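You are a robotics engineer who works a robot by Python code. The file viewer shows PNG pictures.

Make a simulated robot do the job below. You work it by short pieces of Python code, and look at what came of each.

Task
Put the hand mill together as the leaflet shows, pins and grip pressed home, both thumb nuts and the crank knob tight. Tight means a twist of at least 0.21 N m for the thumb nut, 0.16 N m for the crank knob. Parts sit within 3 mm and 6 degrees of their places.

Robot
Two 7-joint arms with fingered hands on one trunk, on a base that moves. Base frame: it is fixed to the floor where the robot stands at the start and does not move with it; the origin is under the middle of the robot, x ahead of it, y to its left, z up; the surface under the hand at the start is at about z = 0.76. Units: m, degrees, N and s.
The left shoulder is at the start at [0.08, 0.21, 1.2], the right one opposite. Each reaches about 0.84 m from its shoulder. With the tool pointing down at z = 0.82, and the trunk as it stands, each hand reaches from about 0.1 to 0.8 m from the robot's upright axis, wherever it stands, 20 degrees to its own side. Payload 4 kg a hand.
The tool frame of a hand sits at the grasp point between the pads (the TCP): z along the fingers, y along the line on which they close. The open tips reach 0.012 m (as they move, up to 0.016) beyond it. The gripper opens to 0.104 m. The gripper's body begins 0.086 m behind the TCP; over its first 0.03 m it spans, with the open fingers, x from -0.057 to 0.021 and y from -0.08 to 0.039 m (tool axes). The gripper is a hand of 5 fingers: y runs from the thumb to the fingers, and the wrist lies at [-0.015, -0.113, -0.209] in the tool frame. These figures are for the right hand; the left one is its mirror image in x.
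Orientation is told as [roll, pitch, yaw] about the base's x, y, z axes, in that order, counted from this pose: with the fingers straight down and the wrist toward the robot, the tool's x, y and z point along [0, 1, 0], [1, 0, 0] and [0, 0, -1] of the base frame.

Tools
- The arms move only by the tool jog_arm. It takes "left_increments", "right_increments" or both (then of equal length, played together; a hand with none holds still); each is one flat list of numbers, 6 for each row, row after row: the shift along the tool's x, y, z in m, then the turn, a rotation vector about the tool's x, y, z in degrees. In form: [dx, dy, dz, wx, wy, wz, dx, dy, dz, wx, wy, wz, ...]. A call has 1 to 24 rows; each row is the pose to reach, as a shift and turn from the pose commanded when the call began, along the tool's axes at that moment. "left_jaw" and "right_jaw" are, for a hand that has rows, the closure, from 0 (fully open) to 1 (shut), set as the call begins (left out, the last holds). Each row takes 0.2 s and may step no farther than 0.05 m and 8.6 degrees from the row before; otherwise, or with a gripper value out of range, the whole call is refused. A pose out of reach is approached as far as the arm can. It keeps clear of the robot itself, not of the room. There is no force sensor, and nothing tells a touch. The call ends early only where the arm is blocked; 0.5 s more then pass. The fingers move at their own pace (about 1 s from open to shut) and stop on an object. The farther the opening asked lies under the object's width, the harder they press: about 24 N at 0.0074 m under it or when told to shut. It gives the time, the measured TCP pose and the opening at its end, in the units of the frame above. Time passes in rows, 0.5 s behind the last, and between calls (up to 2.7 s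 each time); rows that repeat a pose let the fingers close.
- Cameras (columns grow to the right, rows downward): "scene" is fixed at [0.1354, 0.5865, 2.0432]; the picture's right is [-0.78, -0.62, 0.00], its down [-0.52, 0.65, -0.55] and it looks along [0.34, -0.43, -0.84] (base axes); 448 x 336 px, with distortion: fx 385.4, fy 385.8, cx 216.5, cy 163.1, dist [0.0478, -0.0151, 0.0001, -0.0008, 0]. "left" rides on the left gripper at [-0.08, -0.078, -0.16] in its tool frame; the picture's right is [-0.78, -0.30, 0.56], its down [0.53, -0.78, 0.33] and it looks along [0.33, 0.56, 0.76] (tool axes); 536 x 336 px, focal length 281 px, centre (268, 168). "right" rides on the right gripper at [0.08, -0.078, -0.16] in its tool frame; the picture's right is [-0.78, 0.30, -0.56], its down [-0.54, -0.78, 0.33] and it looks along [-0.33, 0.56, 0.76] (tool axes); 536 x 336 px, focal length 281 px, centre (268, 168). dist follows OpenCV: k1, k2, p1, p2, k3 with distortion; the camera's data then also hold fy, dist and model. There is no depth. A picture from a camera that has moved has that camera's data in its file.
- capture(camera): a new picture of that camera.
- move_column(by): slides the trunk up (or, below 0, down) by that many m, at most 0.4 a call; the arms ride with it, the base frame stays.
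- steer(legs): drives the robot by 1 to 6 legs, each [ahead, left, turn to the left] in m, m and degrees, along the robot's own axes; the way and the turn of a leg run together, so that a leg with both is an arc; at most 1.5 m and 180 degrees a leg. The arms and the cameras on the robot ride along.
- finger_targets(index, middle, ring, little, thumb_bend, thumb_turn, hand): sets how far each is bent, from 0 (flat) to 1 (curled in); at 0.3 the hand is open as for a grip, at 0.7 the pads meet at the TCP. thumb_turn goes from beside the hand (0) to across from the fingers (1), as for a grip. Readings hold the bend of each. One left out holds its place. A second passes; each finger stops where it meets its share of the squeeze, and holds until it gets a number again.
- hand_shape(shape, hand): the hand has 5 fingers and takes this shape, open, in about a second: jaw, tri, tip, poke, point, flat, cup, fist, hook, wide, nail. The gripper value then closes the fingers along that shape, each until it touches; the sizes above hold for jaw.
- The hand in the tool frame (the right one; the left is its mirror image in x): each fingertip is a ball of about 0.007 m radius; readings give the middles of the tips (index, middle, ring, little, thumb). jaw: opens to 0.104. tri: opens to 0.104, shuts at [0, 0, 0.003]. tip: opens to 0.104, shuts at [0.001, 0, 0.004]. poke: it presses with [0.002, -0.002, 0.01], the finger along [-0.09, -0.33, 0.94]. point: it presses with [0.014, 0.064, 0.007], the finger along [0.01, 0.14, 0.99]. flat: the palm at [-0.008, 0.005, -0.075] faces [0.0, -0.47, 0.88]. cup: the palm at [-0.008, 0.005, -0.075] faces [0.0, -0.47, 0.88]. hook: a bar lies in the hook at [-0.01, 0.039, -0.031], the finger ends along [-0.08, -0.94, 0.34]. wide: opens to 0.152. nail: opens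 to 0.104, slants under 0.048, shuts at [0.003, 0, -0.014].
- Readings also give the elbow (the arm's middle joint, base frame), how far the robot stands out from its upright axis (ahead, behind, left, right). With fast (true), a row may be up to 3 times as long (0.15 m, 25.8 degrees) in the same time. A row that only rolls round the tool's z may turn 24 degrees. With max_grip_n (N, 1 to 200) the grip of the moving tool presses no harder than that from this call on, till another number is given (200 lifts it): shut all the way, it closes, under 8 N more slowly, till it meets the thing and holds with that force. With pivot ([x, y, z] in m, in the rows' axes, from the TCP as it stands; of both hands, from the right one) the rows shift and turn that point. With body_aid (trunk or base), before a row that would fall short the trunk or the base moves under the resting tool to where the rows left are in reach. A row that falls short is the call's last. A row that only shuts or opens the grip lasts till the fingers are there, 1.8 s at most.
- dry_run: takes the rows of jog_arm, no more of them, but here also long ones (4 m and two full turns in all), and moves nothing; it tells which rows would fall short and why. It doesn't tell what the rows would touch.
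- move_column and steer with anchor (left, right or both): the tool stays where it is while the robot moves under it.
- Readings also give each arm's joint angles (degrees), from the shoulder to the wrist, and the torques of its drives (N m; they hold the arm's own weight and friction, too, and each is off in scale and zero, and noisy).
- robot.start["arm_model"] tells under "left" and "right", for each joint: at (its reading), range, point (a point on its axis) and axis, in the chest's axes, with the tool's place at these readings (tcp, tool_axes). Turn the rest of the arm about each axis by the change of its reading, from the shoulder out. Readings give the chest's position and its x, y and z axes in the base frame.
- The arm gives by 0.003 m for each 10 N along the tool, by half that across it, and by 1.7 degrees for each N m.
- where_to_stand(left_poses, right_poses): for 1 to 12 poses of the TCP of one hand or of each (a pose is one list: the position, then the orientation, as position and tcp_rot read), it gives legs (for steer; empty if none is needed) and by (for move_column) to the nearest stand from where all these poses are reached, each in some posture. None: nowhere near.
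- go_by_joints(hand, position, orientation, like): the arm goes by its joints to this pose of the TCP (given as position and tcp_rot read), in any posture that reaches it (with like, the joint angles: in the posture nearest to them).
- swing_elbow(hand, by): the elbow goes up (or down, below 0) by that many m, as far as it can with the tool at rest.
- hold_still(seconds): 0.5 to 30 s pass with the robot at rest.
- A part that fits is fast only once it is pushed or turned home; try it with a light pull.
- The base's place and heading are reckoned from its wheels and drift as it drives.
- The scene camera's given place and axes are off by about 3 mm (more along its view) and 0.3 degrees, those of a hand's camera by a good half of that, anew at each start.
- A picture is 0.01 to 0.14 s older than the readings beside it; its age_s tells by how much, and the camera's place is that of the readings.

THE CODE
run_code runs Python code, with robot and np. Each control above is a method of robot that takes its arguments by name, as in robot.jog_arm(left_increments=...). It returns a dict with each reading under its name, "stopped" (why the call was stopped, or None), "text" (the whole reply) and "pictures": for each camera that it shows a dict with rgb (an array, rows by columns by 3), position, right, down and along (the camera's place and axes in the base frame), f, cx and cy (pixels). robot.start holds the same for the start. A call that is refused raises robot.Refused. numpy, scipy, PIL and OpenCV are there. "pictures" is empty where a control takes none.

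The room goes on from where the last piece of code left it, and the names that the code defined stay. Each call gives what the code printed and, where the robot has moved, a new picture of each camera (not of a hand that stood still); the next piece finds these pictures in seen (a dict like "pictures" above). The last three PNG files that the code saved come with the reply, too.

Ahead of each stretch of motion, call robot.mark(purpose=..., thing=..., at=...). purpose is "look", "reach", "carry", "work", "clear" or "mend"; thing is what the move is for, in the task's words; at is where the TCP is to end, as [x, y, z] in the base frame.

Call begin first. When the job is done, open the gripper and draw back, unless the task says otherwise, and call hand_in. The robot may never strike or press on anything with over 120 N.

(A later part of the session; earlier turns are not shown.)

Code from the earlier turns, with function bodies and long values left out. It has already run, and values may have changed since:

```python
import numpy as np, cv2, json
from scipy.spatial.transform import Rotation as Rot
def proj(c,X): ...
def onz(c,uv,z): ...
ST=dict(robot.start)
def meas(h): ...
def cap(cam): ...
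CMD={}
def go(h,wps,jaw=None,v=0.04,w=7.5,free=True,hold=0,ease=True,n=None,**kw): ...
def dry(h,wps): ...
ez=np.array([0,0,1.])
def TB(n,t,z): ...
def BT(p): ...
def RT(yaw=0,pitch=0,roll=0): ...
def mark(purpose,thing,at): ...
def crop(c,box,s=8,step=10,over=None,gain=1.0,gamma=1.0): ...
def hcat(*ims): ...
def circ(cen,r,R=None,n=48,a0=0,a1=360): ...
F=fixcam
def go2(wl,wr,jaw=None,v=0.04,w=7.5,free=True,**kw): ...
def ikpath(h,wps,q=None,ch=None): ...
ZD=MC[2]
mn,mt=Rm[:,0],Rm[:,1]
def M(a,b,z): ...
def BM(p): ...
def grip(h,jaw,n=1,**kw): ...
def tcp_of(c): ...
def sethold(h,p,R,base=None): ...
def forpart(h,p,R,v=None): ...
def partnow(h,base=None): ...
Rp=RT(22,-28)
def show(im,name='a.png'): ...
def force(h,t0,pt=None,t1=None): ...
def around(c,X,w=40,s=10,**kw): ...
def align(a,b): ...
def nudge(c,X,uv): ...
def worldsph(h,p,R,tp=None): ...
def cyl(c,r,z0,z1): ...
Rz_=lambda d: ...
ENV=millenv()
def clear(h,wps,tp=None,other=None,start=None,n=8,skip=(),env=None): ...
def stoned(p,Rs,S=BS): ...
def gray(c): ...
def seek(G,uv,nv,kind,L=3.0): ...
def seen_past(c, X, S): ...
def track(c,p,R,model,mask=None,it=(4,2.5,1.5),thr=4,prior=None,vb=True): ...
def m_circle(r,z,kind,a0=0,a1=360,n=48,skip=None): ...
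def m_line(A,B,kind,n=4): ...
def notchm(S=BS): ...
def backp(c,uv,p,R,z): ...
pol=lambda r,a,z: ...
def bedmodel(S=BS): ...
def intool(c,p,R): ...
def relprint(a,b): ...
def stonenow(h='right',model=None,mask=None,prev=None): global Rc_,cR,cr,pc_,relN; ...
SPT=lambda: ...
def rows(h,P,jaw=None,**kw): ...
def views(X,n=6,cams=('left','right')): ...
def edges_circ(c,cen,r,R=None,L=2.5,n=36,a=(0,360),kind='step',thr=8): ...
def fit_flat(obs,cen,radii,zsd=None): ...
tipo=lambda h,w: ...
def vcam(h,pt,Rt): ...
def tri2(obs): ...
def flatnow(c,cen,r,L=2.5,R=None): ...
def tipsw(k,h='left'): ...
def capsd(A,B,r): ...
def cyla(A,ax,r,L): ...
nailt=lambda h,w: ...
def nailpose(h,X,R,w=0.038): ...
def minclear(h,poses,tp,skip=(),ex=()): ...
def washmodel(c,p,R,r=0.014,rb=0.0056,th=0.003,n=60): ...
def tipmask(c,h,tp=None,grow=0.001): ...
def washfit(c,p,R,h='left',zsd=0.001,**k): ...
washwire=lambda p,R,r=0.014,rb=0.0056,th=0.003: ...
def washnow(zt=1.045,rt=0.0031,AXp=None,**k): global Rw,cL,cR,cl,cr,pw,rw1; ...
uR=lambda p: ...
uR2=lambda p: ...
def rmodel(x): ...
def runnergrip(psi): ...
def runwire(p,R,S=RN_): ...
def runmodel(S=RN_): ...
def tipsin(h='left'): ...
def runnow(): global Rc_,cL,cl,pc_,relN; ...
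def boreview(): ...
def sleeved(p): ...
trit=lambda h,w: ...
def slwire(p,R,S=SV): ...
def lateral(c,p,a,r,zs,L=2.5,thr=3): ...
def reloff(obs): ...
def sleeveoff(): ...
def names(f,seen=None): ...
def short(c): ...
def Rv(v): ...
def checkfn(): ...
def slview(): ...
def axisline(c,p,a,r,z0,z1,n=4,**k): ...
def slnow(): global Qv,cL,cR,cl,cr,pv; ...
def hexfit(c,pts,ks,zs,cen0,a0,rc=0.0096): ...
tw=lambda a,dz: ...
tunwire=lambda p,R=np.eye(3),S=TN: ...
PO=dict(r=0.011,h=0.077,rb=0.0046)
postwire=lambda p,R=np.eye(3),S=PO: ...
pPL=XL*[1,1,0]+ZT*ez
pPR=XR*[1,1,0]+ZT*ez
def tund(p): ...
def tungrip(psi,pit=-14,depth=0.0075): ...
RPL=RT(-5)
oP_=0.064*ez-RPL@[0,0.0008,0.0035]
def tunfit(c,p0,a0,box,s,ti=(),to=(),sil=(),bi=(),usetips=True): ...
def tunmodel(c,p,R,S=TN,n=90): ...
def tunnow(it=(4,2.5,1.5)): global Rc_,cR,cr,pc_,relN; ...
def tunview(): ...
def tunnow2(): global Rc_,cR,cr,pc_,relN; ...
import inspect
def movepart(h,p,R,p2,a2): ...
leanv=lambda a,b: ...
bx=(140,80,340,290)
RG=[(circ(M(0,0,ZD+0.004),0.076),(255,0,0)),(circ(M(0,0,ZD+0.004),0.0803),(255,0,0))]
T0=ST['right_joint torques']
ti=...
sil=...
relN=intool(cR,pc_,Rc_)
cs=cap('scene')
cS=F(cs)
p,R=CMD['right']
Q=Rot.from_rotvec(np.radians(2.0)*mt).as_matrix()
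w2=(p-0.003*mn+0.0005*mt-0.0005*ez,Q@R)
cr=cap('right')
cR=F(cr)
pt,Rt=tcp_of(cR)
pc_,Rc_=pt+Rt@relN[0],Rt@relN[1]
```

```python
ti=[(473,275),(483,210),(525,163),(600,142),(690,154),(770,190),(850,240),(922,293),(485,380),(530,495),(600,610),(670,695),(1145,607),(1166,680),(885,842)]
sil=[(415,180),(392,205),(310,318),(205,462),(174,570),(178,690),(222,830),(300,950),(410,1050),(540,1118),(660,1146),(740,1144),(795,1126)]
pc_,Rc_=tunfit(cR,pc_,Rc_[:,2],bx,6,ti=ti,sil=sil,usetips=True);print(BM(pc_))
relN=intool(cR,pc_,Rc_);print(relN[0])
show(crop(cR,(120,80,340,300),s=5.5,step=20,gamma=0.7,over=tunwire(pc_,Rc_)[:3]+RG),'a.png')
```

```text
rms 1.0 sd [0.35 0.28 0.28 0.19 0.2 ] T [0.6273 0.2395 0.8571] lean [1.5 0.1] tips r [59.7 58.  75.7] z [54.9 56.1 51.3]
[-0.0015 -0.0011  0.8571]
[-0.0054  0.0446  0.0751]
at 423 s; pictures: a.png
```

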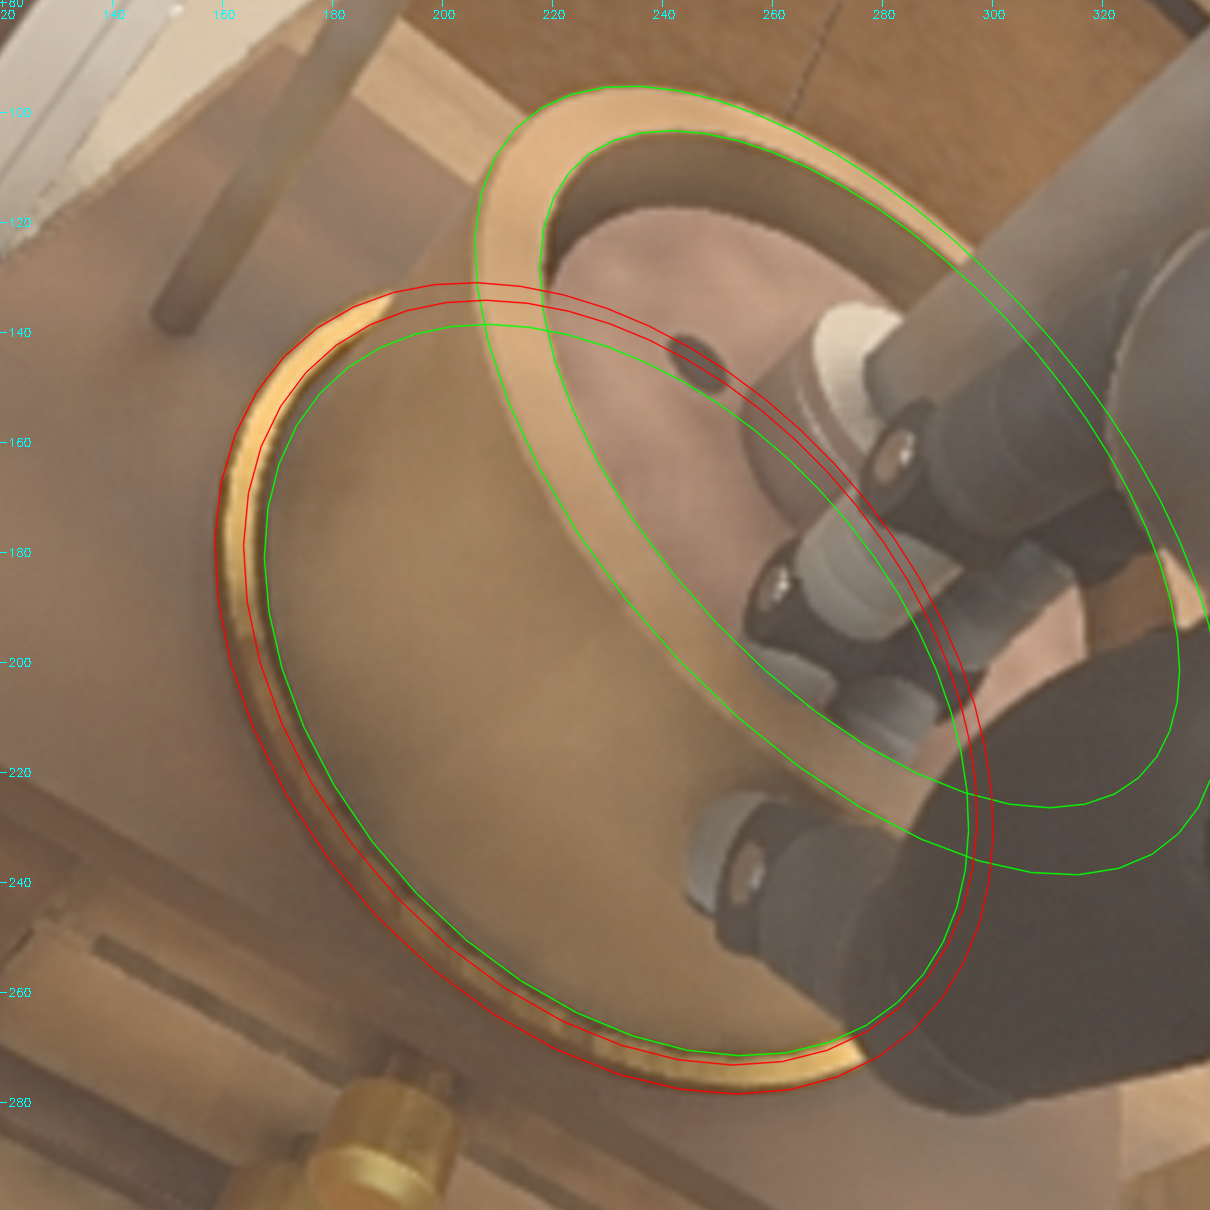

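```python
ENV['tun']=tund(M(0,0,ZD)) if 0 else None
del ENV['tun']
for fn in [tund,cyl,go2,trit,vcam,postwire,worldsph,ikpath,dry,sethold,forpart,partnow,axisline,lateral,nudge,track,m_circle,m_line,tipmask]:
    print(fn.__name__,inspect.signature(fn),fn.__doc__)
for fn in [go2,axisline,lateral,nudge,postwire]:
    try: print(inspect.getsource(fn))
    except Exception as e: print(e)
print(BT(pPL),BT(oP_),BT(pPR),PO)
print(BM(cR['position']))
```

```text
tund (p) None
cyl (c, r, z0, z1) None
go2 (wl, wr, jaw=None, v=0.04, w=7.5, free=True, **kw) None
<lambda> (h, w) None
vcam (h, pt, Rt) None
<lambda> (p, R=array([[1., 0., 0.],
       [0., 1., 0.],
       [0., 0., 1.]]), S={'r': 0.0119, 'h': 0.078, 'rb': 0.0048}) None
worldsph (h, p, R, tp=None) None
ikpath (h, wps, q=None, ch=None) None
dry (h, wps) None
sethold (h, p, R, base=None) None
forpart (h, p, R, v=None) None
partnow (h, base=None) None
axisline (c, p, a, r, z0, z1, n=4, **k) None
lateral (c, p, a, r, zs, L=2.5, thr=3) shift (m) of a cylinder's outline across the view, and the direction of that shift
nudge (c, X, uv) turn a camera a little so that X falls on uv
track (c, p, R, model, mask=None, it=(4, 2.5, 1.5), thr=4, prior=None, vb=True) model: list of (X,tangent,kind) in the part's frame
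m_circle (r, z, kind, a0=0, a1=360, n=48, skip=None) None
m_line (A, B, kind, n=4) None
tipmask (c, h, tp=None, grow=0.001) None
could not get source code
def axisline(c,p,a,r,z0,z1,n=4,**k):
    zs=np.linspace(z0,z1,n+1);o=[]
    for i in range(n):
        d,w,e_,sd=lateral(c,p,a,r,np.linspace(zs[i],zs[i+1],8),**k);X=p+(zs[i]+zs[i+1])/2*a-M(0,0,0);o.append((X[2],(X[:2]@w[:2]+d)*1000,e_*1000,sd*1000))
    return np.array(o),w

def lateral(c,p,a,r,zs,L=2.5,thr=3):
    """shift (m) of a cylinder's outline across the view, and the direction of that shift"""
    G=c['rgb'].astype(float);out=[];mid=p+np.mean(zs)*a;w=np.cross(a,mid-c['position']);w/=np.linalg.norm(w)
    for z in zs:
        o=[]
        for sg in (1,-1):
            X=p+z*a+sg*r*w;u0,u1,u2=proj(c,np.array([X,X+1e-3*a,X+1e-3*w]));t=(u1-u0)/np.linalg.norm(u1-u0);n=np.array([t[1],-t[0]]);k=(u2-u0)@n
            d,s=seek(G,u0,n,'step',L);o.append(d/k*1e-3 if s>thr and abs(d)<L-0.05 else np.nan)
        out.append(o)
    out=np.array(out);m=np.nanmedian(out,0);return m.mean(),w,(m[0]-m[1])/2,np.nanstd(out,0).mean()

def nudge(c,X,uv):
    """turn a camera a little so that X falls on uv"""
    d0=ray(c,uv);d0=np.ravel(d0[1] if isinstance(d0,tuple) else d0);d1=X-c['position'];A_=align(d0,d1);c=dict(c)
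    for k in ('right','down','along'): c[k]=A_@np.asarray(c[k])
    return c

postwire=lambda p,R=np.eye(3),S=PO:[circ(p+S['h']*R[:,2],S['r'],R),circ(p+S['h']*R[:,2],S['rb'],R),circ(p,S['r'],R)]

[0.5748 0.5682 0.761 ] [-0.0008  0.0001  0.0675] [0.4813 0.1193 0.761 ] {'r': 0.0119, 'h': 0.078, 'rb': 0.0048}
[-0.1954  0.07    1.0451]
at 423 s; pictures: none, as the robot has not moved
```

```python
ENV['tun']=tund(M(0,0,ZD))
p,R=CMD['right'];up=(p+0.025*ez,R)
obs=(M(-0.10,-0.02,0.965),RT(12,-30,0))
SL=M(0,0.098,0.9635);SR=M(0,-0.098,0.9635)
for yw in (-5,-20):
  for z in (1.035,1.0,0.921):
    pl=(M(0,0.098,z),RT(yw));print(yw,z);clear('left',[pl],start=pl,tp=trit('left',0.022),other=obs,n=1,skip=('postL','studL'))
c=vcam('right',*obs);print(BM(c['position']),proj(c,np.array([SL,SL+0.078*ez,M(0,0.098,ZD)])))
c=vcam('left',M(0,0.098,1.035),RT(-5));print(BM(c['position']),proj(c,np.array([SL,SL+0.078*ez,M(0,0.098,ZD)])))
clear('right',[up,obs],tp=trit('right',0.026),n=4)
print(ikpath('right',[up,obs]))
g=(pPL+oP_,RPL);l1=(g[0]+0.10*ez,RPL);l2=(TB(0.60,0.45,1.05),RT(-5));l3=(M(0,0.098,1.04),RT(-5))
print(ikpath('left',[g,l1,l2,l3,(M(0,0.098,0.921),RT(-5))]))
print(BT(np.array(ST['left_elbow'])),BT(np.array(ST['right_elbow'])))
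```

```text
-5 1.035
left {}
-5 1.0
left {}
-5 0.921
left {'tun': (9, np.float64(1.0), 19), 'leaflet': (26, np.float64(1.0), 36), 'runner': (29, np.float64(1.0), 19), 'other': (29, np.float64(1.0), 56)}
-20 1.035
left {}
-20 1.0
left {}
-20 0.921
left {'tun': (4, np.float64(1.0), 19), 'leaflet': (20, np.float64(1.0), 36), 'runner': (24, np.float64(1.0), 19)}
[-0.2604  0.0294  1.0646] [[181.1335  85.9069]
 [229.2353  12.8929]
 [129.0029 165.0361]]
[-0.0855  0.0261  1.195 ] [[318.0555 234.1717]
 [268.2407 216.4588]
 [357.8565 248.3239]]
right {'tun': (5, np.float64(0.25), 51), 'runner': (8, np.float64(0.25), 19), 'sleeve': (16, np.float64(0.25), 25), 'spindle': (26, np.float64(0.25), 23)}
right [0.5615 0.2391 0.9411] [ 20.  63. -91. 102.  10. -81.  79.] err 0.0 0.0 elbow [ 0.36 -0.09  1.07]
right [0.5289 0.2195 0.965 ] [  34.   58. -102.  117.   -9.  -76.   79.] err 0.0 0.0 elbow [ 0.32 -0.14  1.05]
[  34.2045   57.5238 -102.1457  116.5164   -8.9997  -75.7188   78.5275]
left [0.574  0.5683 0.8285] [-11.  29.  48.  86.   4. -78. -44.] err 0.0 0.0 elbow [0.25 0.41 0.94]
left [0.574  0.5683 0.9285] [ -3.  37.  37.  94.   1. -95. -38.] err 0.0 0.0 elbow [0.29 0.42 0.96]
left [0.6  0.45 1.05] [ -14.   53.   26.   96.  -12. -108.  -22.] err 0.0 0.0 elbow [0.34 0.38 1.02]
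left [0.6276 0.3387 1.04  ] [-32.  56.  31.  88. -26. -98. -13.] err 0.0 0.0 elbow [0.32 0.31 1.03]
left [0.6276 0.3387 0.921 ] [-39.  42.  41.  86. -21. -81. -12.] err 0.0 0.0 elbow [0.26 0.31 0.98]
[-38.8733  42.0637  41.3017  86.2104 -21.4608 -80.8264 -12.3139]
[0.2588 0.4036 0.9481] [ 0.3678 -0.0899  1.0847]
at 423 s; pictures: none, as the robot has not moved
```

```python
p,R=CMD['right'];Q=Rot.from_rotvec(np.radians(-6.0)*mt).as_matrix()
up=(p+0.022*ez,R);obs=(p+0.036*ez-0.018*mn+0.006*mt,Q@R)
for z in (1.035,1.0):
    pl=(M(0,0.098,z),RT(-5));clear('left',[pl],start=pl,tp=trit('left',0.022),other=obs,n=1,skip=('postL','studL'))
c=vcam('right',*obs);print(BM(c['position']),proj(c,np.array([SL,SL+0.04*ez,M(0,0.098,ZD)])))
mark('clear','tun',obs[0])
r=grip('right',0.76,2)
g=(pPL+oP_,RPL)
mark('reach','left post',g[0])
r=go2([g+(0.008,)],[up+(0.012,),obs+(0.012,)])
cr=cap('right');cR=F(cr);cl=cap('left');cL=F(cl)
show(hcat(crop(cR,(120,100,330,310),s=4.5,step=20,gamma=0.7,over=tunwire(M(0,0,ZD))[1:3]),around(cL,pPL+0.05*ez,w=50,s=9.4,over=postwire(pPL))),'a.png')
```

```text
left {}
left {}
[-0.2254  0.0757  1.0681] [[196.4023  80.5365]
 [223.4088  40.4859]
 [140.7884 163.0119]]
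right grip w 0.0242 bend [0.6, 0.6, 0.96, 0.96, 0.61, 1.0] err [-0.2 -0.7  0.4] t 424.7
[[ 0.0084  0.0199  0.0036]
 [-0.0094  0.0199  0.0036]
 [-0.0248 -0.0071 -0.056 ]
 [-0.0356 -0.0079 -0.0619]
 [ 0.0001 -0.0198  0.0026]]
left T [0.5729 0.5683 0.8264] w 0.0453 err mm [-1.   0.1 -2.1] deg [ 0.2 -0.1  0.1] t 426.8
right T [0.5425 0.2446 0.9517] w 0.0239 err mm [-0.9 -0.3 -0.4] deg [ 0.1  0.4 -0.1] t 426.8
pic 261 right
pic 262 left
box (233, 169, 333, 269) s 9.4
at 427 s; pictures: scene, right, left, a.png
```

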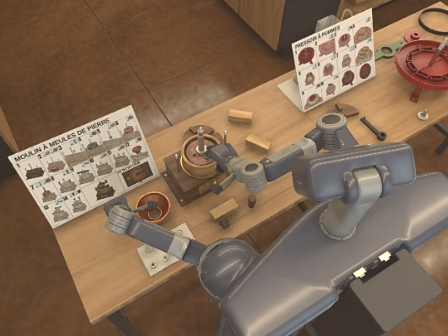

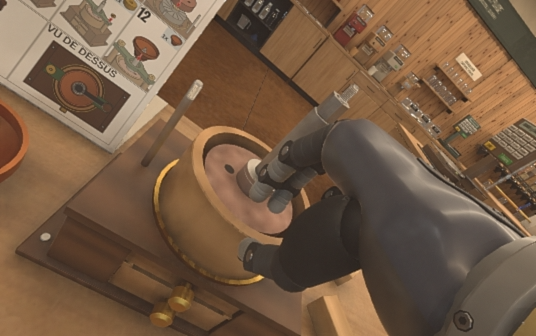

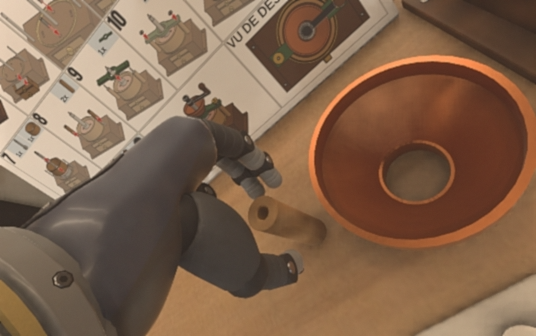

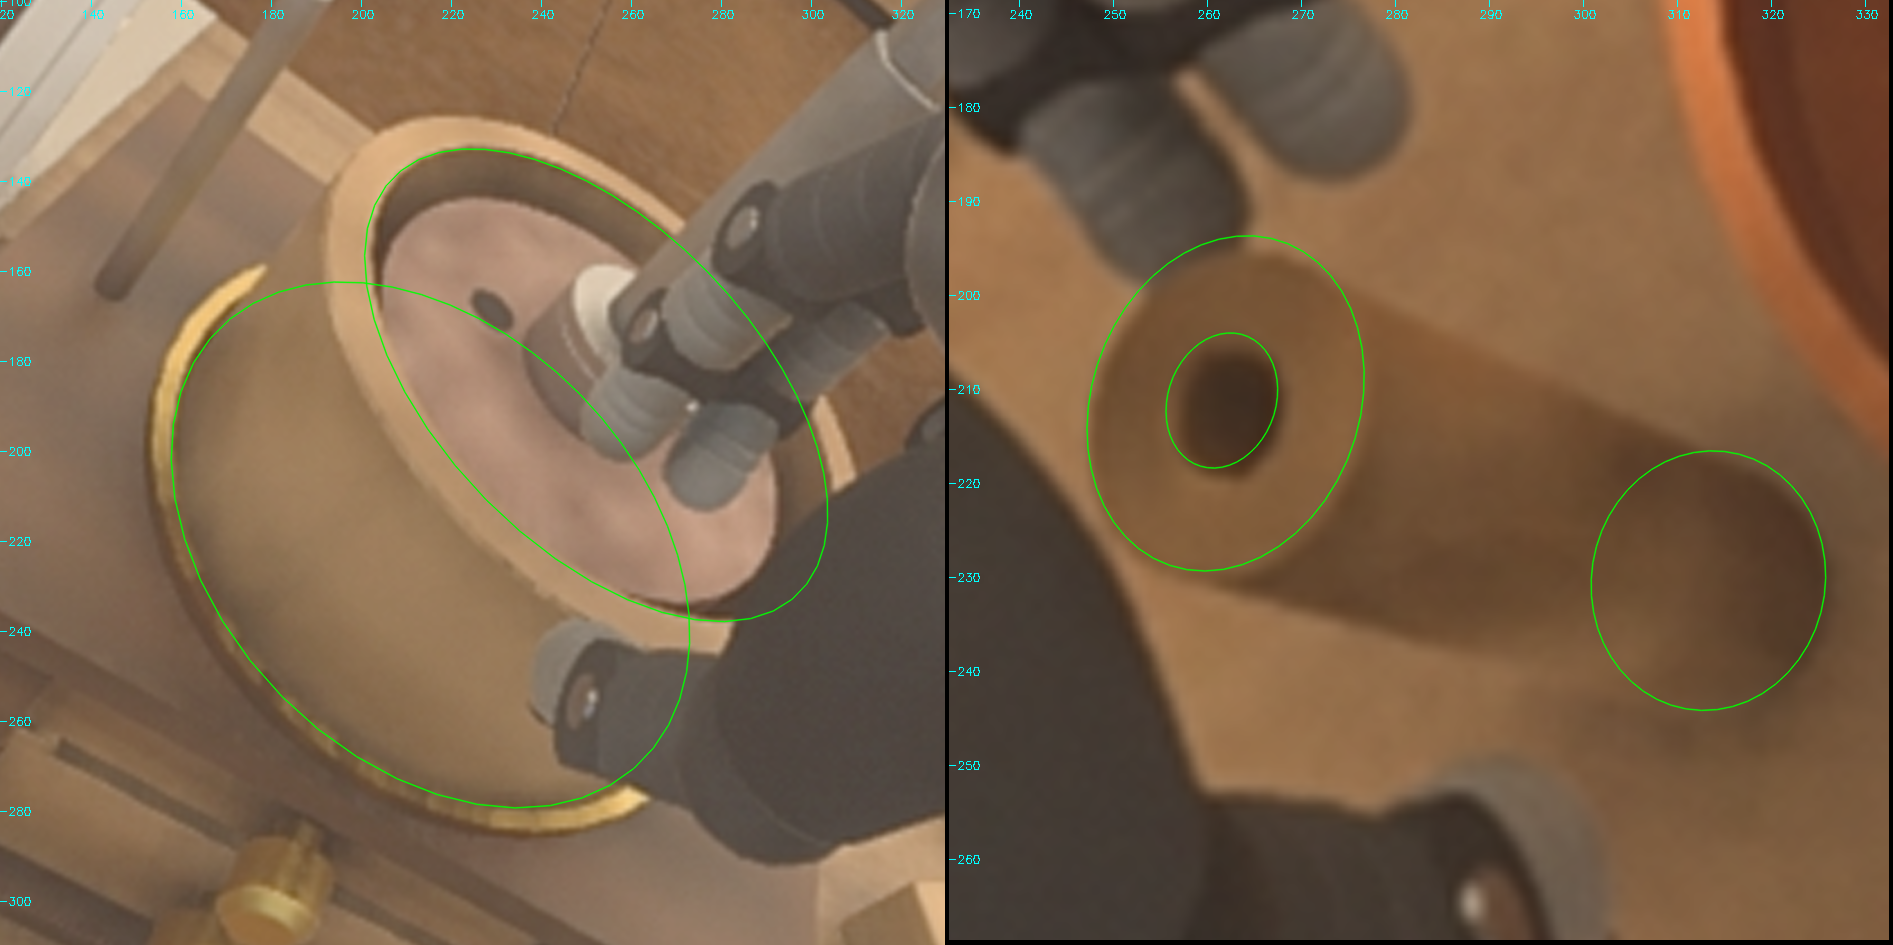

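```python
bx=(135,115,325,300);show(crop(cR,bx,s=6.5,step=20,gamma=0.7),'a.png')
pt,Rt=tcp_of(cL);X=onz(cL,(262.5,212.7),0.839);print(BT(X),Rt.T@(X-pt),np.array(ST['left_fingertips']))
```

```text
[0.5733 0.568  0.839 ] [-0.0009  0.0002 -0.0132] [[-0.0086  0.0305  0.0038]
 [ 0.0096  0.03    0.0044]
 [ 0.0248 -0.006  -0.0553]
 [ 0.0363 -0.0081 -0.0616]
 [-0.0005 -0.031   0.0029]]
at 427 s; pictures: a.png
```

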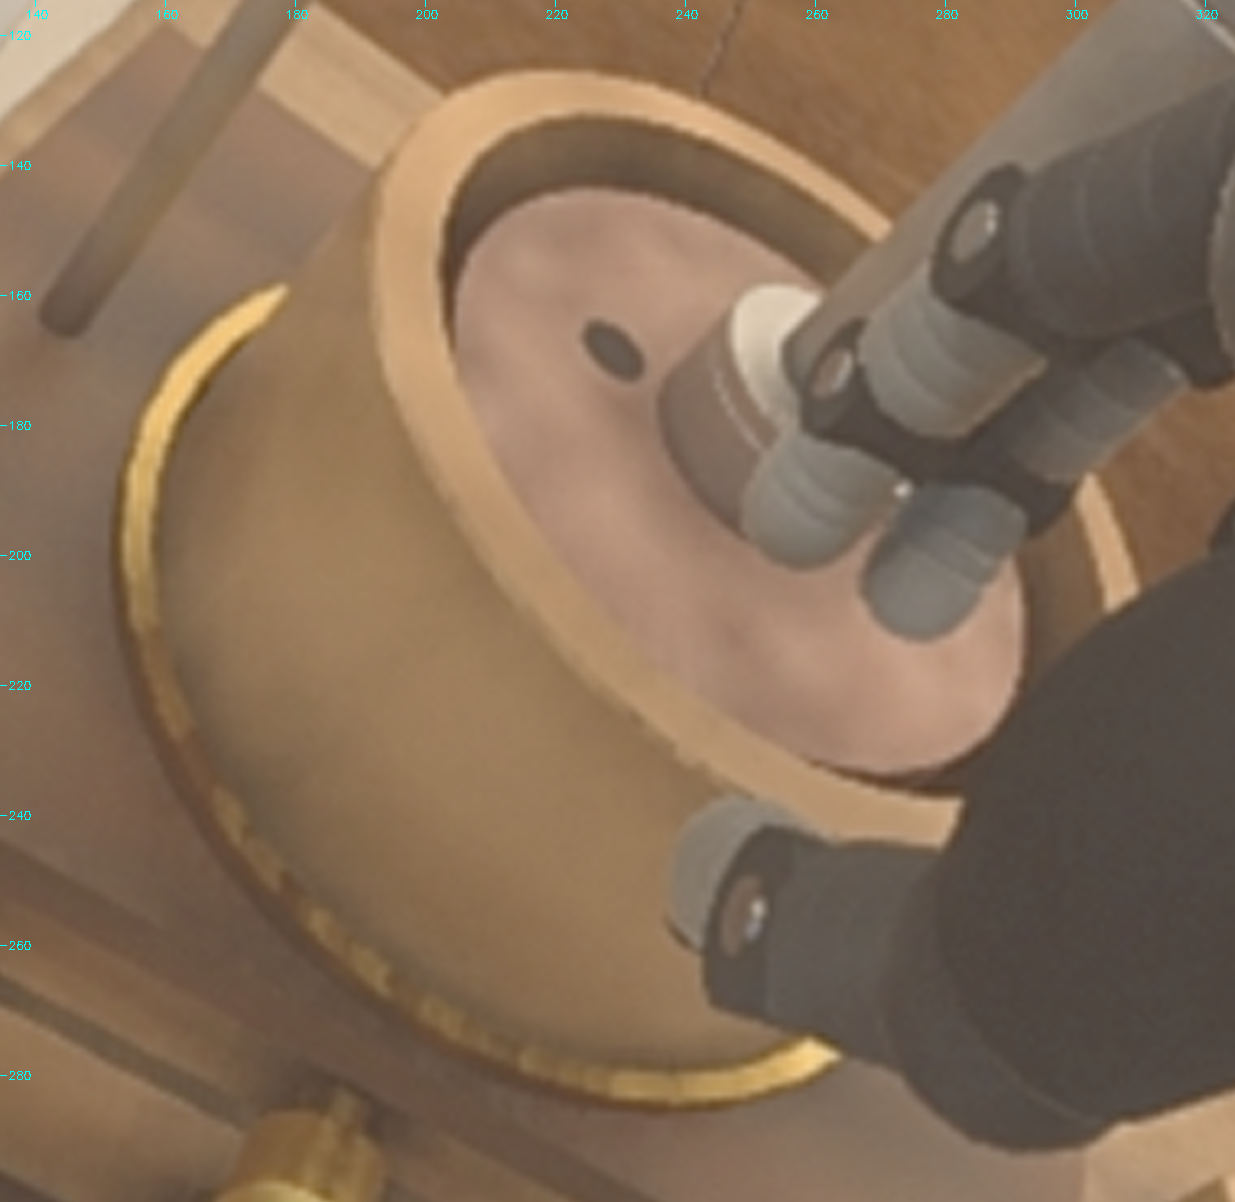

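```python
ti=[(438,260),(447,195),(490,138),(580,114),(660,124),(740,155),(810,198),(872,242),(450,350),(490,460),(560,570),(640,660),(720,725),(810,768),(880,790),(955,799),(1078,505),(1103,590)]
sil=[(380,168),(340,225),(290,287),(205,400),(165,490)]
pc_,Rc_=tunfit(cR,M(0,0,ZD),ez,bx,6.5,ti=ti,sil=sil,usetips=False);print(BM(pc_))
g=(pPL+oP_,RPL)
mark('reach','left post',g[0])
r=grip('left',1.0,3,max_grip_n=14)
pt,Rt=meas('left');
mark('carry','left post',M(0,0.098,1.04))
r=go('left',[(g[0]+0.04*ez,RPL,0.012)],hold=0)
cl=cap('left');cL=F(cl);pt2,Rt2=tcp_of(cL);pp=pt2+Rt2@(Rt.T@(TB(0.5738,0.568,0.761)-pt))
show(around(cL,pp+0.05*ez,w=50,s=10,over=postwire(pp)),'a.png');print(np.array(ST['left_fingertips']))
```

```text
rms 0.92 sd [1.08 0.56 0.66 0.29 0.23] T [0.6283 0.24   0.8548] lean [-0.3  0.1] tips r [ 68.6  64.1 102.5] z [100.9 101.4  87.1]
[-0.0004 -0.0007  0.8548]
left grip w 0.0151 bend [0.66, 0.65, 0.97, 0.99, 0.63, 1.0] err [-1.  -0.1 -2. ] t 428.7
[[-0.0095  0.012   0.0041]
 [ 0.0077  0.0145  0.0043]
 [ 0.0259 -0.0064 -0.0591]
 [ 0.0364 -0.0074 -0.0651]
 [ 0.0001 -0.0184  0.0031]]
left T [0.5736 0.5694 0.8681] w 0.0149 err mm [-0.4  1.2 -0.4] deg [ 0.1 -0.   0.2] t 430.1
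pic 263 left
box (233, 170, 333, 270) s 10
[[-0.0095  0.012   0.0041]
 [ 0.0105  0.0141  0.0038]
 [ 0.0256 -0.0048 -0.0651]
 [ 0.0366 -0.0059 -0.0689]
 [-0.0002 -0.0178  0.0031]]
at 430 s; pictures: scene, left, a.png
```

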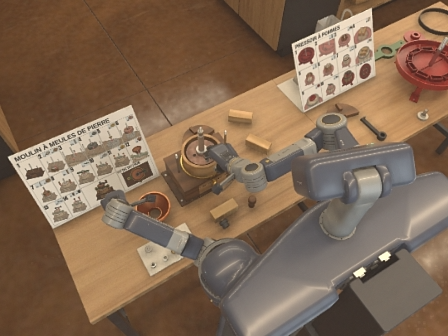

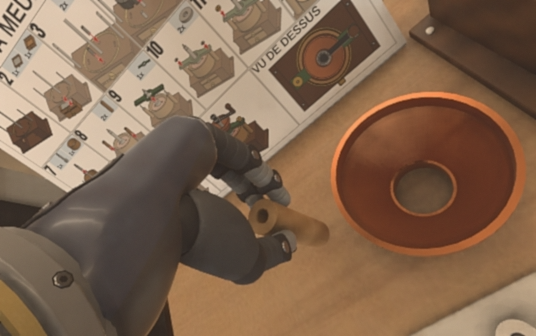

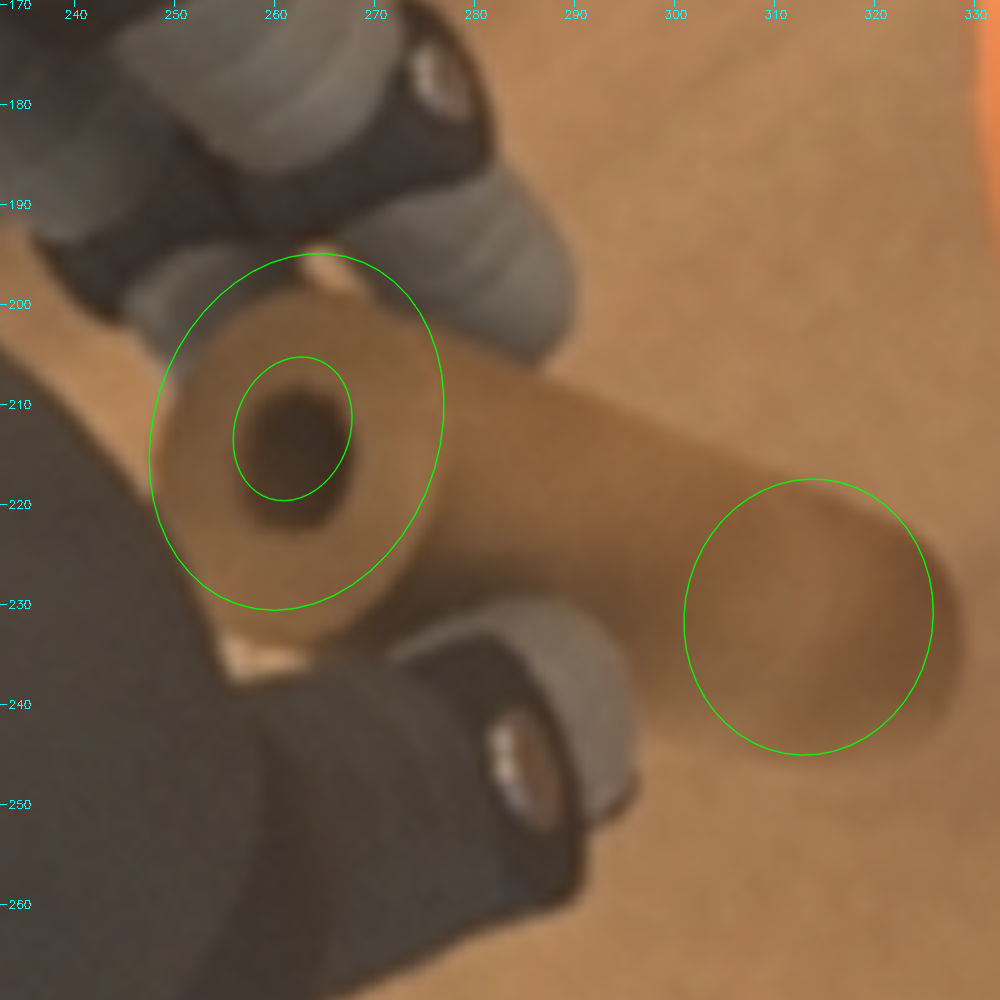

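```python
ztop=(pp+PO['h']*ez)[2]
A_=onz(cL,(261.8,215.7),ztop);B_=onz(cL,(316.3,233.0),pp[2]);a=(A_-B_)/np.linalg.norm(A_-B_)
print(Rt2.T@(A_-pt2),Rt2.T@(B_-pt2),np.degrees(BT(a))[:2])
relP=intool(cL,B_,align(ez,a))
def tcpfor(rel,p,a,R0):
    """TCP pose near orientation R0 that puts the held part at p with axis a"""
    Q=align((R0@rel[1])[:,2],np.asarray(a)/np.linalg.norm(a));R=Q@R0;return p-R@rel[0],R
l3=tcpfor(relP,SL+0.009*ez,ez,RT(-5));l1=(TB(0.585,0.53,0.97),RPL);l2=(TB(0.615,0.40,1.05),l3[1]);l2b=(l3[0]+0.008*ez+0.012*mt,l3[1])
print(BT(l3[0]));clear('left',[l1,l2,l2b,l3],tp=np.array(ST['left_fingertips']),skip=('postL',))
r=go('left',[l1+(0.035,),l2+(0.04,),l2b+(0.025,),l3+(0.008,)],hold=1)
def postnow(h):
    global cL,cR,pp,Rp
    cL=F(cap('left'));cR=F(cap('right'));c=cL if h=='left' else cR;pt,Rt=tcp_of(c);pp,Rp=pt+Rt@relP[0],Rt@relP[1]
    S=SL if h=='left' else SR;ov=postwire(pp,Rp)+[(circ(S,0.004),(255,0,0))]
    show(hcat(*[around(c,S+0.02*ez,w=42,s=11.5,over=ov,gamma=0.7) for c in (cL,cR)]),'a.png');print(BM(pp).round(4),np.degrees(BT(Rp[:,2]))[:2].round(1))
postnow('left');print(BT(np.array(ST['left_elbow'])))
```

```text
[ 0.0006 -0.0011 -0.0127] [-0.0023 -0.002   0.0653] [0.7599 1.9428]
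[0.6289 0.3385 1.0379]
left {}
left T [0.6285 0.3365 1.0365] w 0.0152 err mm [-0.3 -1.9 -1.4] deg [0.2 0.1 0. ] t 433.0
pic 264 left
pic 265 right
box (266, 190, 350, 274) s 11.5
box (168, 21, 252, 105) s 11.5
[0.0004 0.0964 0.9709] [ 0.1 -0.2]
[0.3143 0.3193 1.0213]
at 433 s; pictures: scene, left, a.png
```

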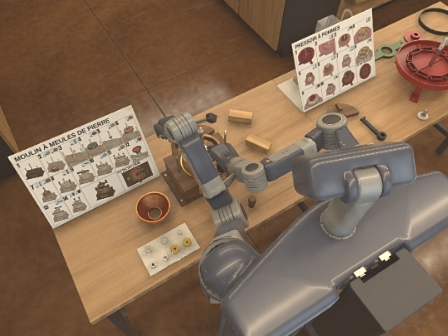

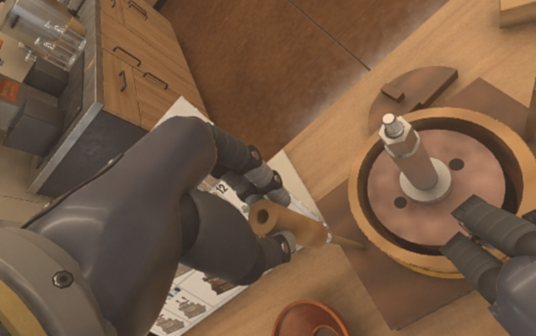

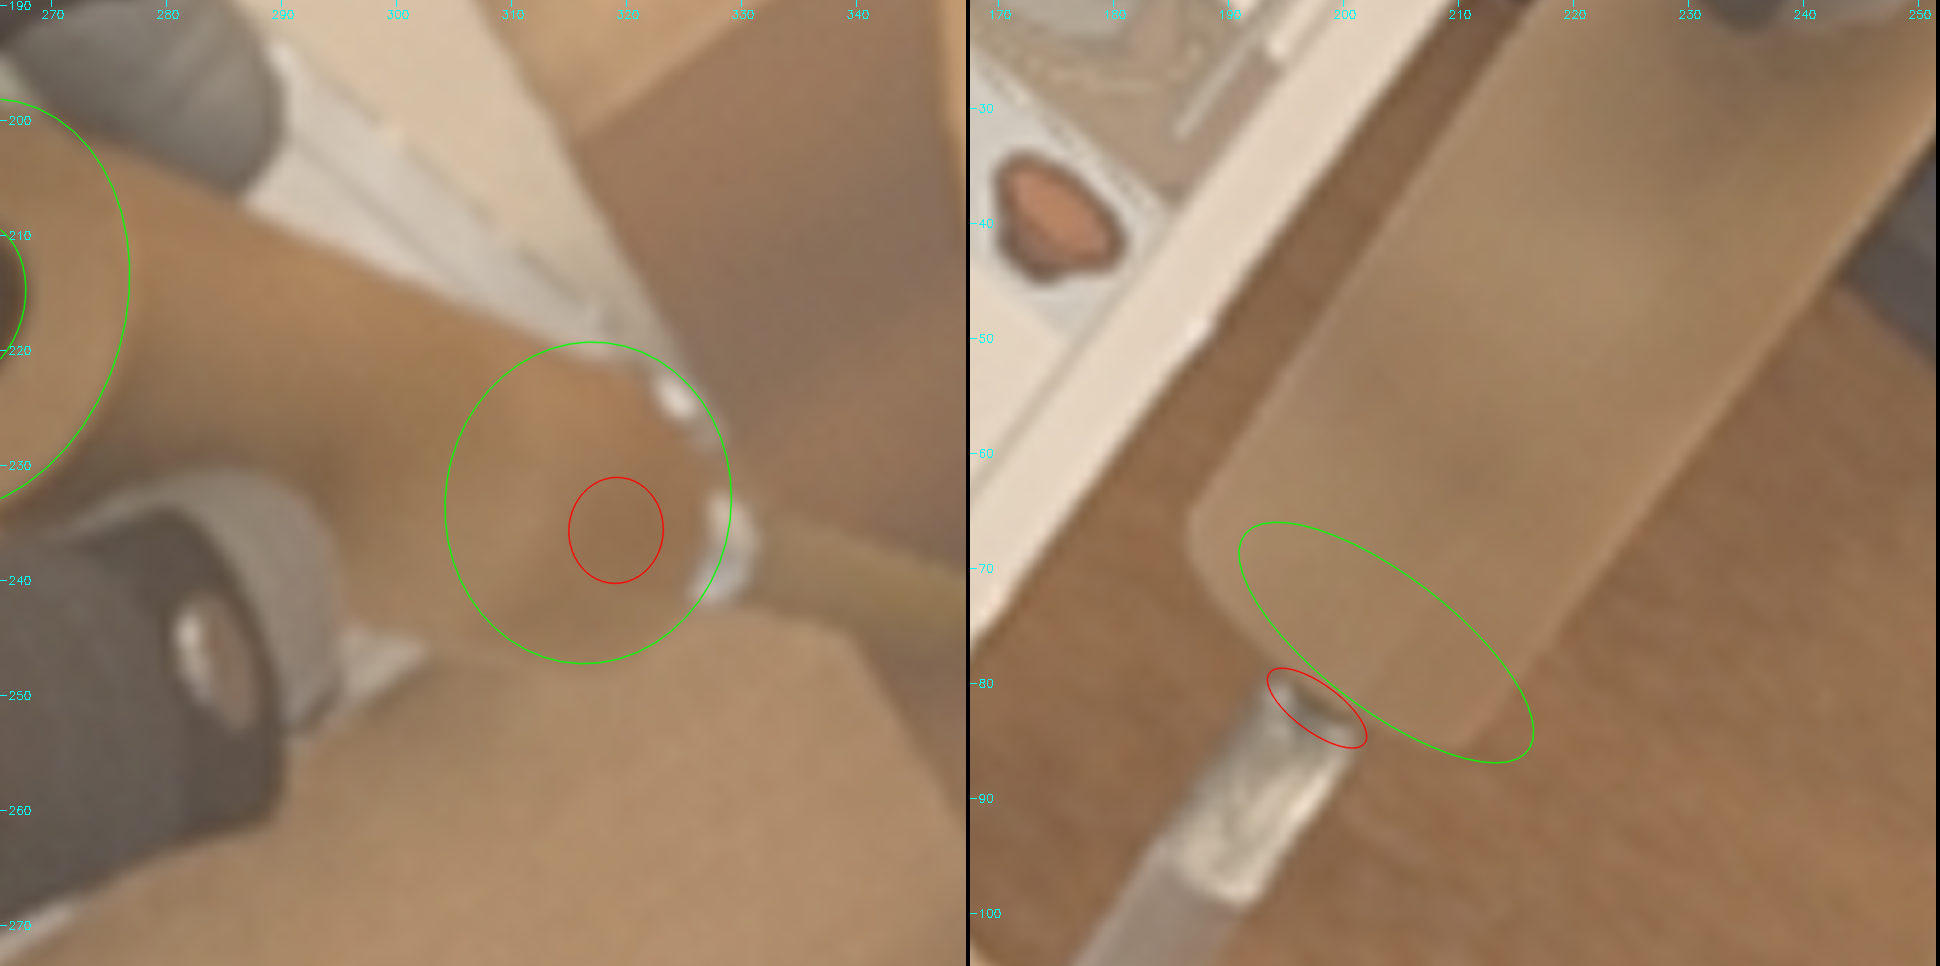

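```python
def latfit(c,p,a,r,z0,z1,n=3,L=(4.5,2.0),thr=3):
    """outline shift of a cylinder at n stations: [(X on axis, w)]"""
    out=[];zs=np.linspace(z0,z1,n+1)
    for i in range(n):
        q=p.copy()
        for l in L:
            d,w,e_,sd=lateral(c,q,a,r,np.linspace(zs[i],zs[i+1],8),L=l,thr=thr);q=q+d*w
        X=q+(zs[i]+zs[i+1])/2*a;out.append((X,w,e_,sd))
    return out
def showlat(o,S):
    for X,w,e_,sd in o: print('  z %.4f off %.2f  dr %.2f sd %.2f  w'%(X[2],(X-S)[:2]@w[:2]*1000,e_*1000,sd*1000),np.round([w@mn,w@mt,w[2]],2))
a=Rp[:,2]
oR=latfit(cR,pp+0.002*mt,a,PO['r'],0.004,0.04);showlat(oR,SL)
sR=latfit(cR,SL,ez,0.004,-0.08,-0.003,n=4,L=(2,1.5));showlat(sR,SL)
oL=latfit(cL,pp,a,PO['r'],0.004,0.035,L=(2.5,1.5),thr=2);showlat(oL,SL)
sL=latfit(cL,SL,ez,0.004,-0.10,-0.03,n=4,L=(2,1.5),thr=2);showlat(sL,SL)
show(hcat(crop(cL,(240,185,370,270),s=9,gamma=0.7),crop(cR,(170,0,280,110),s=7,gamma=0.7)),'a.png')
```

```text
z 0.9809 off 1.64  dr 0.26 sd 0.10  w [-0.1   0.99  0.  ]
  z 0.9929 off 1.25  dr 0.23 sd 0.12  w [-0.1  1.   0. ]
  z 1.0049 off 0.91  dr 0.22 sd 0.13  w [-0.1  1.   0. ]
  z 0.8931 off -0.15  dr -0.49 sd 0.42  w [-0.09  1.   -0.  ]
  z 0.9124 off 0.22  dr -0.19 sd 0.15  w [-0.1  1.  -0. ]
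  z 0.9316 off 0.18  dr 0.10 sd 0.18  w [-0.1  1.  -0. ]
  z 0.9509 off -0.29  dr -0.52 sd 0.33  w [-0.09  1.   -0.  ]
  z 0.9801 off -0.25  dr -0.45 sd 0.50  w [-0.67  0.75  0.  ]
  z 0.9904 off -0.28  dr -0.22 sd 0.30  w [-0.67  0.74  0.  ]
  z 1.0007 off -0.42  dr -0.22 sd 0.11  w [-0.67  0.74  0.  ]
  z 0.8722 off -1.21  dr 0.27 sd 0.07  w [-0.67  0.74  0.  ]
  z 0.8898 off -0.91  dr 0.47 sd 0.27  w [-0.67  0.74  0.  ]
  z 0.9073 off -1.21  dr 0.13 sd 0.38  w [-0.67  0.74  0.  ]
  z 0.9248 off -1.11  dr 0.12 sd 0.08  w [-0.67  0.74  0.  ]
at 433 s; pictures: a.png
```

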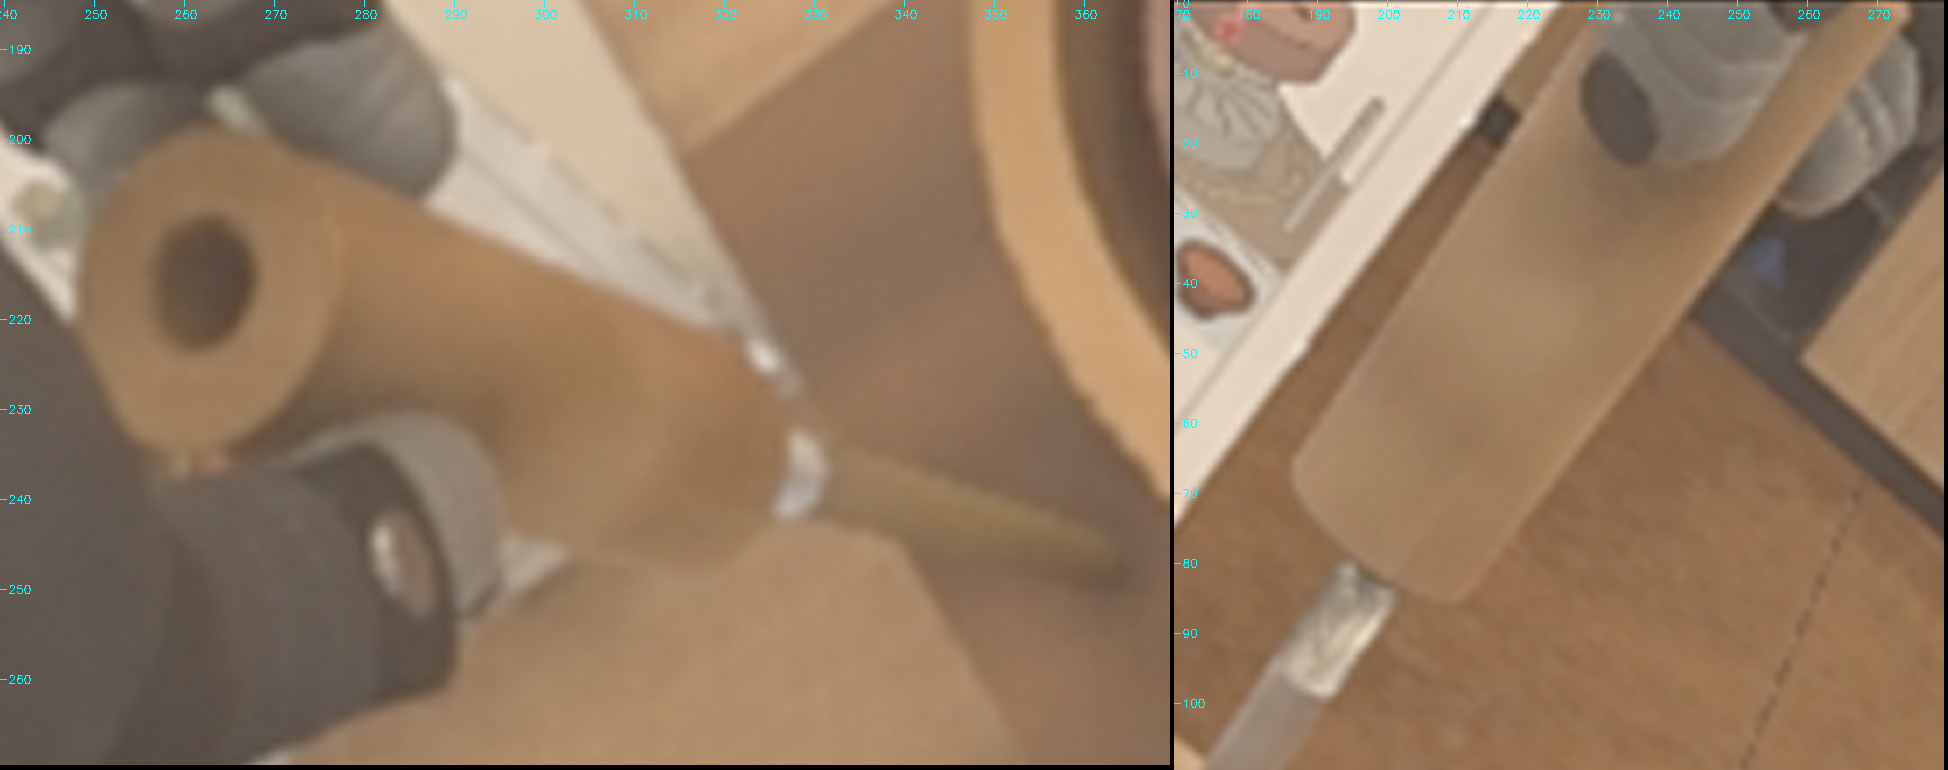

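```python
def solve2(rowsw,vals):
    A=np.array([[w@mn,w@mt] for w in rowsw]);return np.linalg.lstsq(A,np.array(vals),rcond=None)[0]
def postoff(S,pp,Rp,zr=(0.004,0.04),zl=(0.004,0.035),own='left',vb=True):
    W=[];V=[];Ln=[]
    for c,mine in ((cR,own=='right'),(cL,own=='left')):
        o=latfit(c,pp,Rp[:,2],PO['r'],*(zl if mine else zr),L=(3,1.5),thr=2)
        s=latfit(c,S,ez,0.004,*((-0.10,-0.035) if mine else (-0.075,-0.015)),n=4,L=(2,1.5),thr=2)
        if vb: showlat(o,S);showlat(s,S)
        w=o[0][1];z=np.array([X[2] for X,*_ in o]);y=np.array([(X-S)[:2]@w_[:2] for X,w_,*_ in o]);k=np.polyfit(z-pp[2],y,1)
        s0=np.nanmedian([(X-S)[:2]@w_[:2] for X,w_,*_ in s]);W.append(w);V.append(k[1]-s0);Ln.append(k[0])
    d=solve2(W,V);l=solve2(W,Ln);print('per view',np.round(np.array(V)*1000,2),'offset',(d*1000).round(2),'lean',np.degrees(l).round(1));return d,np.degrees(l)
pp=np.r_[(SL+0.001*mn+0.0021*mt)[:2],0.9709];Rp=align(ez,leanv(-1.3,-1.85)/np.linalg.norm(leanv(-1.3,-1.85)));relP=intool(cL,pp,Rp)
w=movepart('left',pp,Rp,SL+0.003*ez,ez)
r=go('left',[w+(0.003,)],hold=1)
postnow('left');d,l=postoff(SL,pp,Rp)
```

```text
left T [0.6279 0.3371 1.0329] w 0.0152 err mm [-1.5 -1.3 -0.7] deg [ 0.3  0.1 -0.1] t 433.9
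pic 266 left
pic 267 right
box (262, 189, 346, 273) s 11.5
box (168, 21, 252, 105) s 11.5
[-0.0006  0.0984  0.9669] [0. 0.]
  z 0.9769 off -0.24  dr 0.23 sd 0.05  w [-0.09  1.   -0.  ]
  z 0.9889 off -0.24  dr 0.23 sd 0.06  w [-0.09  1.   -0.  ]
  z 1.0009 off -0.28  dr 0.18 sd 0.02  w [-0.09  1.   -0.  ]
  z 0.8960 off -0.24  dr -0.53 sd 0.18  w [-0.09  1.   -0.  ]
  z 0.9110 off 0.16  dr -0.21 sd 0.17  w [-0.1  1.  -0. ]
  z 0.9260 off 0.19  dr -0.16 sd 0.14  w [-0.1  1.  -0. ]
  z 0.9410 off 0.15  dr 0.10 sd 0.15  w [-0.1  1.  -0. ]
code230:10: RuntimeWarning: All-NaN slice encountered
  out=np.array(out);m=np.nanmedian(out,0);return m.mean(),w,(m[0]-m[1])/2,np.nanstd(out,0).mean()
numpy/lib/_nanfunctions_impl.py:2015: RuntimeWarning: Degrees of freedom <= 0 for slice.
  var = nanvar(a, axis=axis, dtype=dtype, out=out, ddof=ddof,
  z 0.9761 off -0.37  dr -0.18 sd 0.15  w [-0.66  0.75 -0.  ]
  z 0.9864 off -0.03  dr -0.05 sd 0.08  w [-0.66  0.75 -0.  ]
  z nan off nan  dr nan sd nan  w [-0.67  0.74 -0.  ]
  z 0.8716 off -0.28  dr 0.28 sd 0.08  w [-0.66  0.75  0.  ]
  z 0.8879 off -0.14  dr 0.27 sd 0.06  w [-0.66  0.75  0.  ]
  z 0.9041 off -0.19  dr 0.06 sd 0.32  w [-0.66  0.75  0.  ]
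  z 0.9204 off -0.28  dr 0.06 sd 0.19  w [-0.66  0.75  0.  ]
Traceback (most recent call last):
  File "code278", line 15, in <module>
    postnow('left');d,l=postoff(SL,pp,Rp)
                        ~~~~~~~^^^^^^^^^^
  File "code278", line 9, in postoff
    w=o[0][1];z=np.array([X[2] for X,*_ in o]);y=np.array([(X-S)[:2]@w_[:2] for X,w_,*_ in o]);k=np.polyfit(z-pp[2],y,1)
                                                                                                 ~~~~~~~~~~^^^^^^^^^^^^^
numpy.linalg.LinAlgError: SVD did not converge in Linear Least Squares
at 434 s; pictures: scene, left, a.png
```

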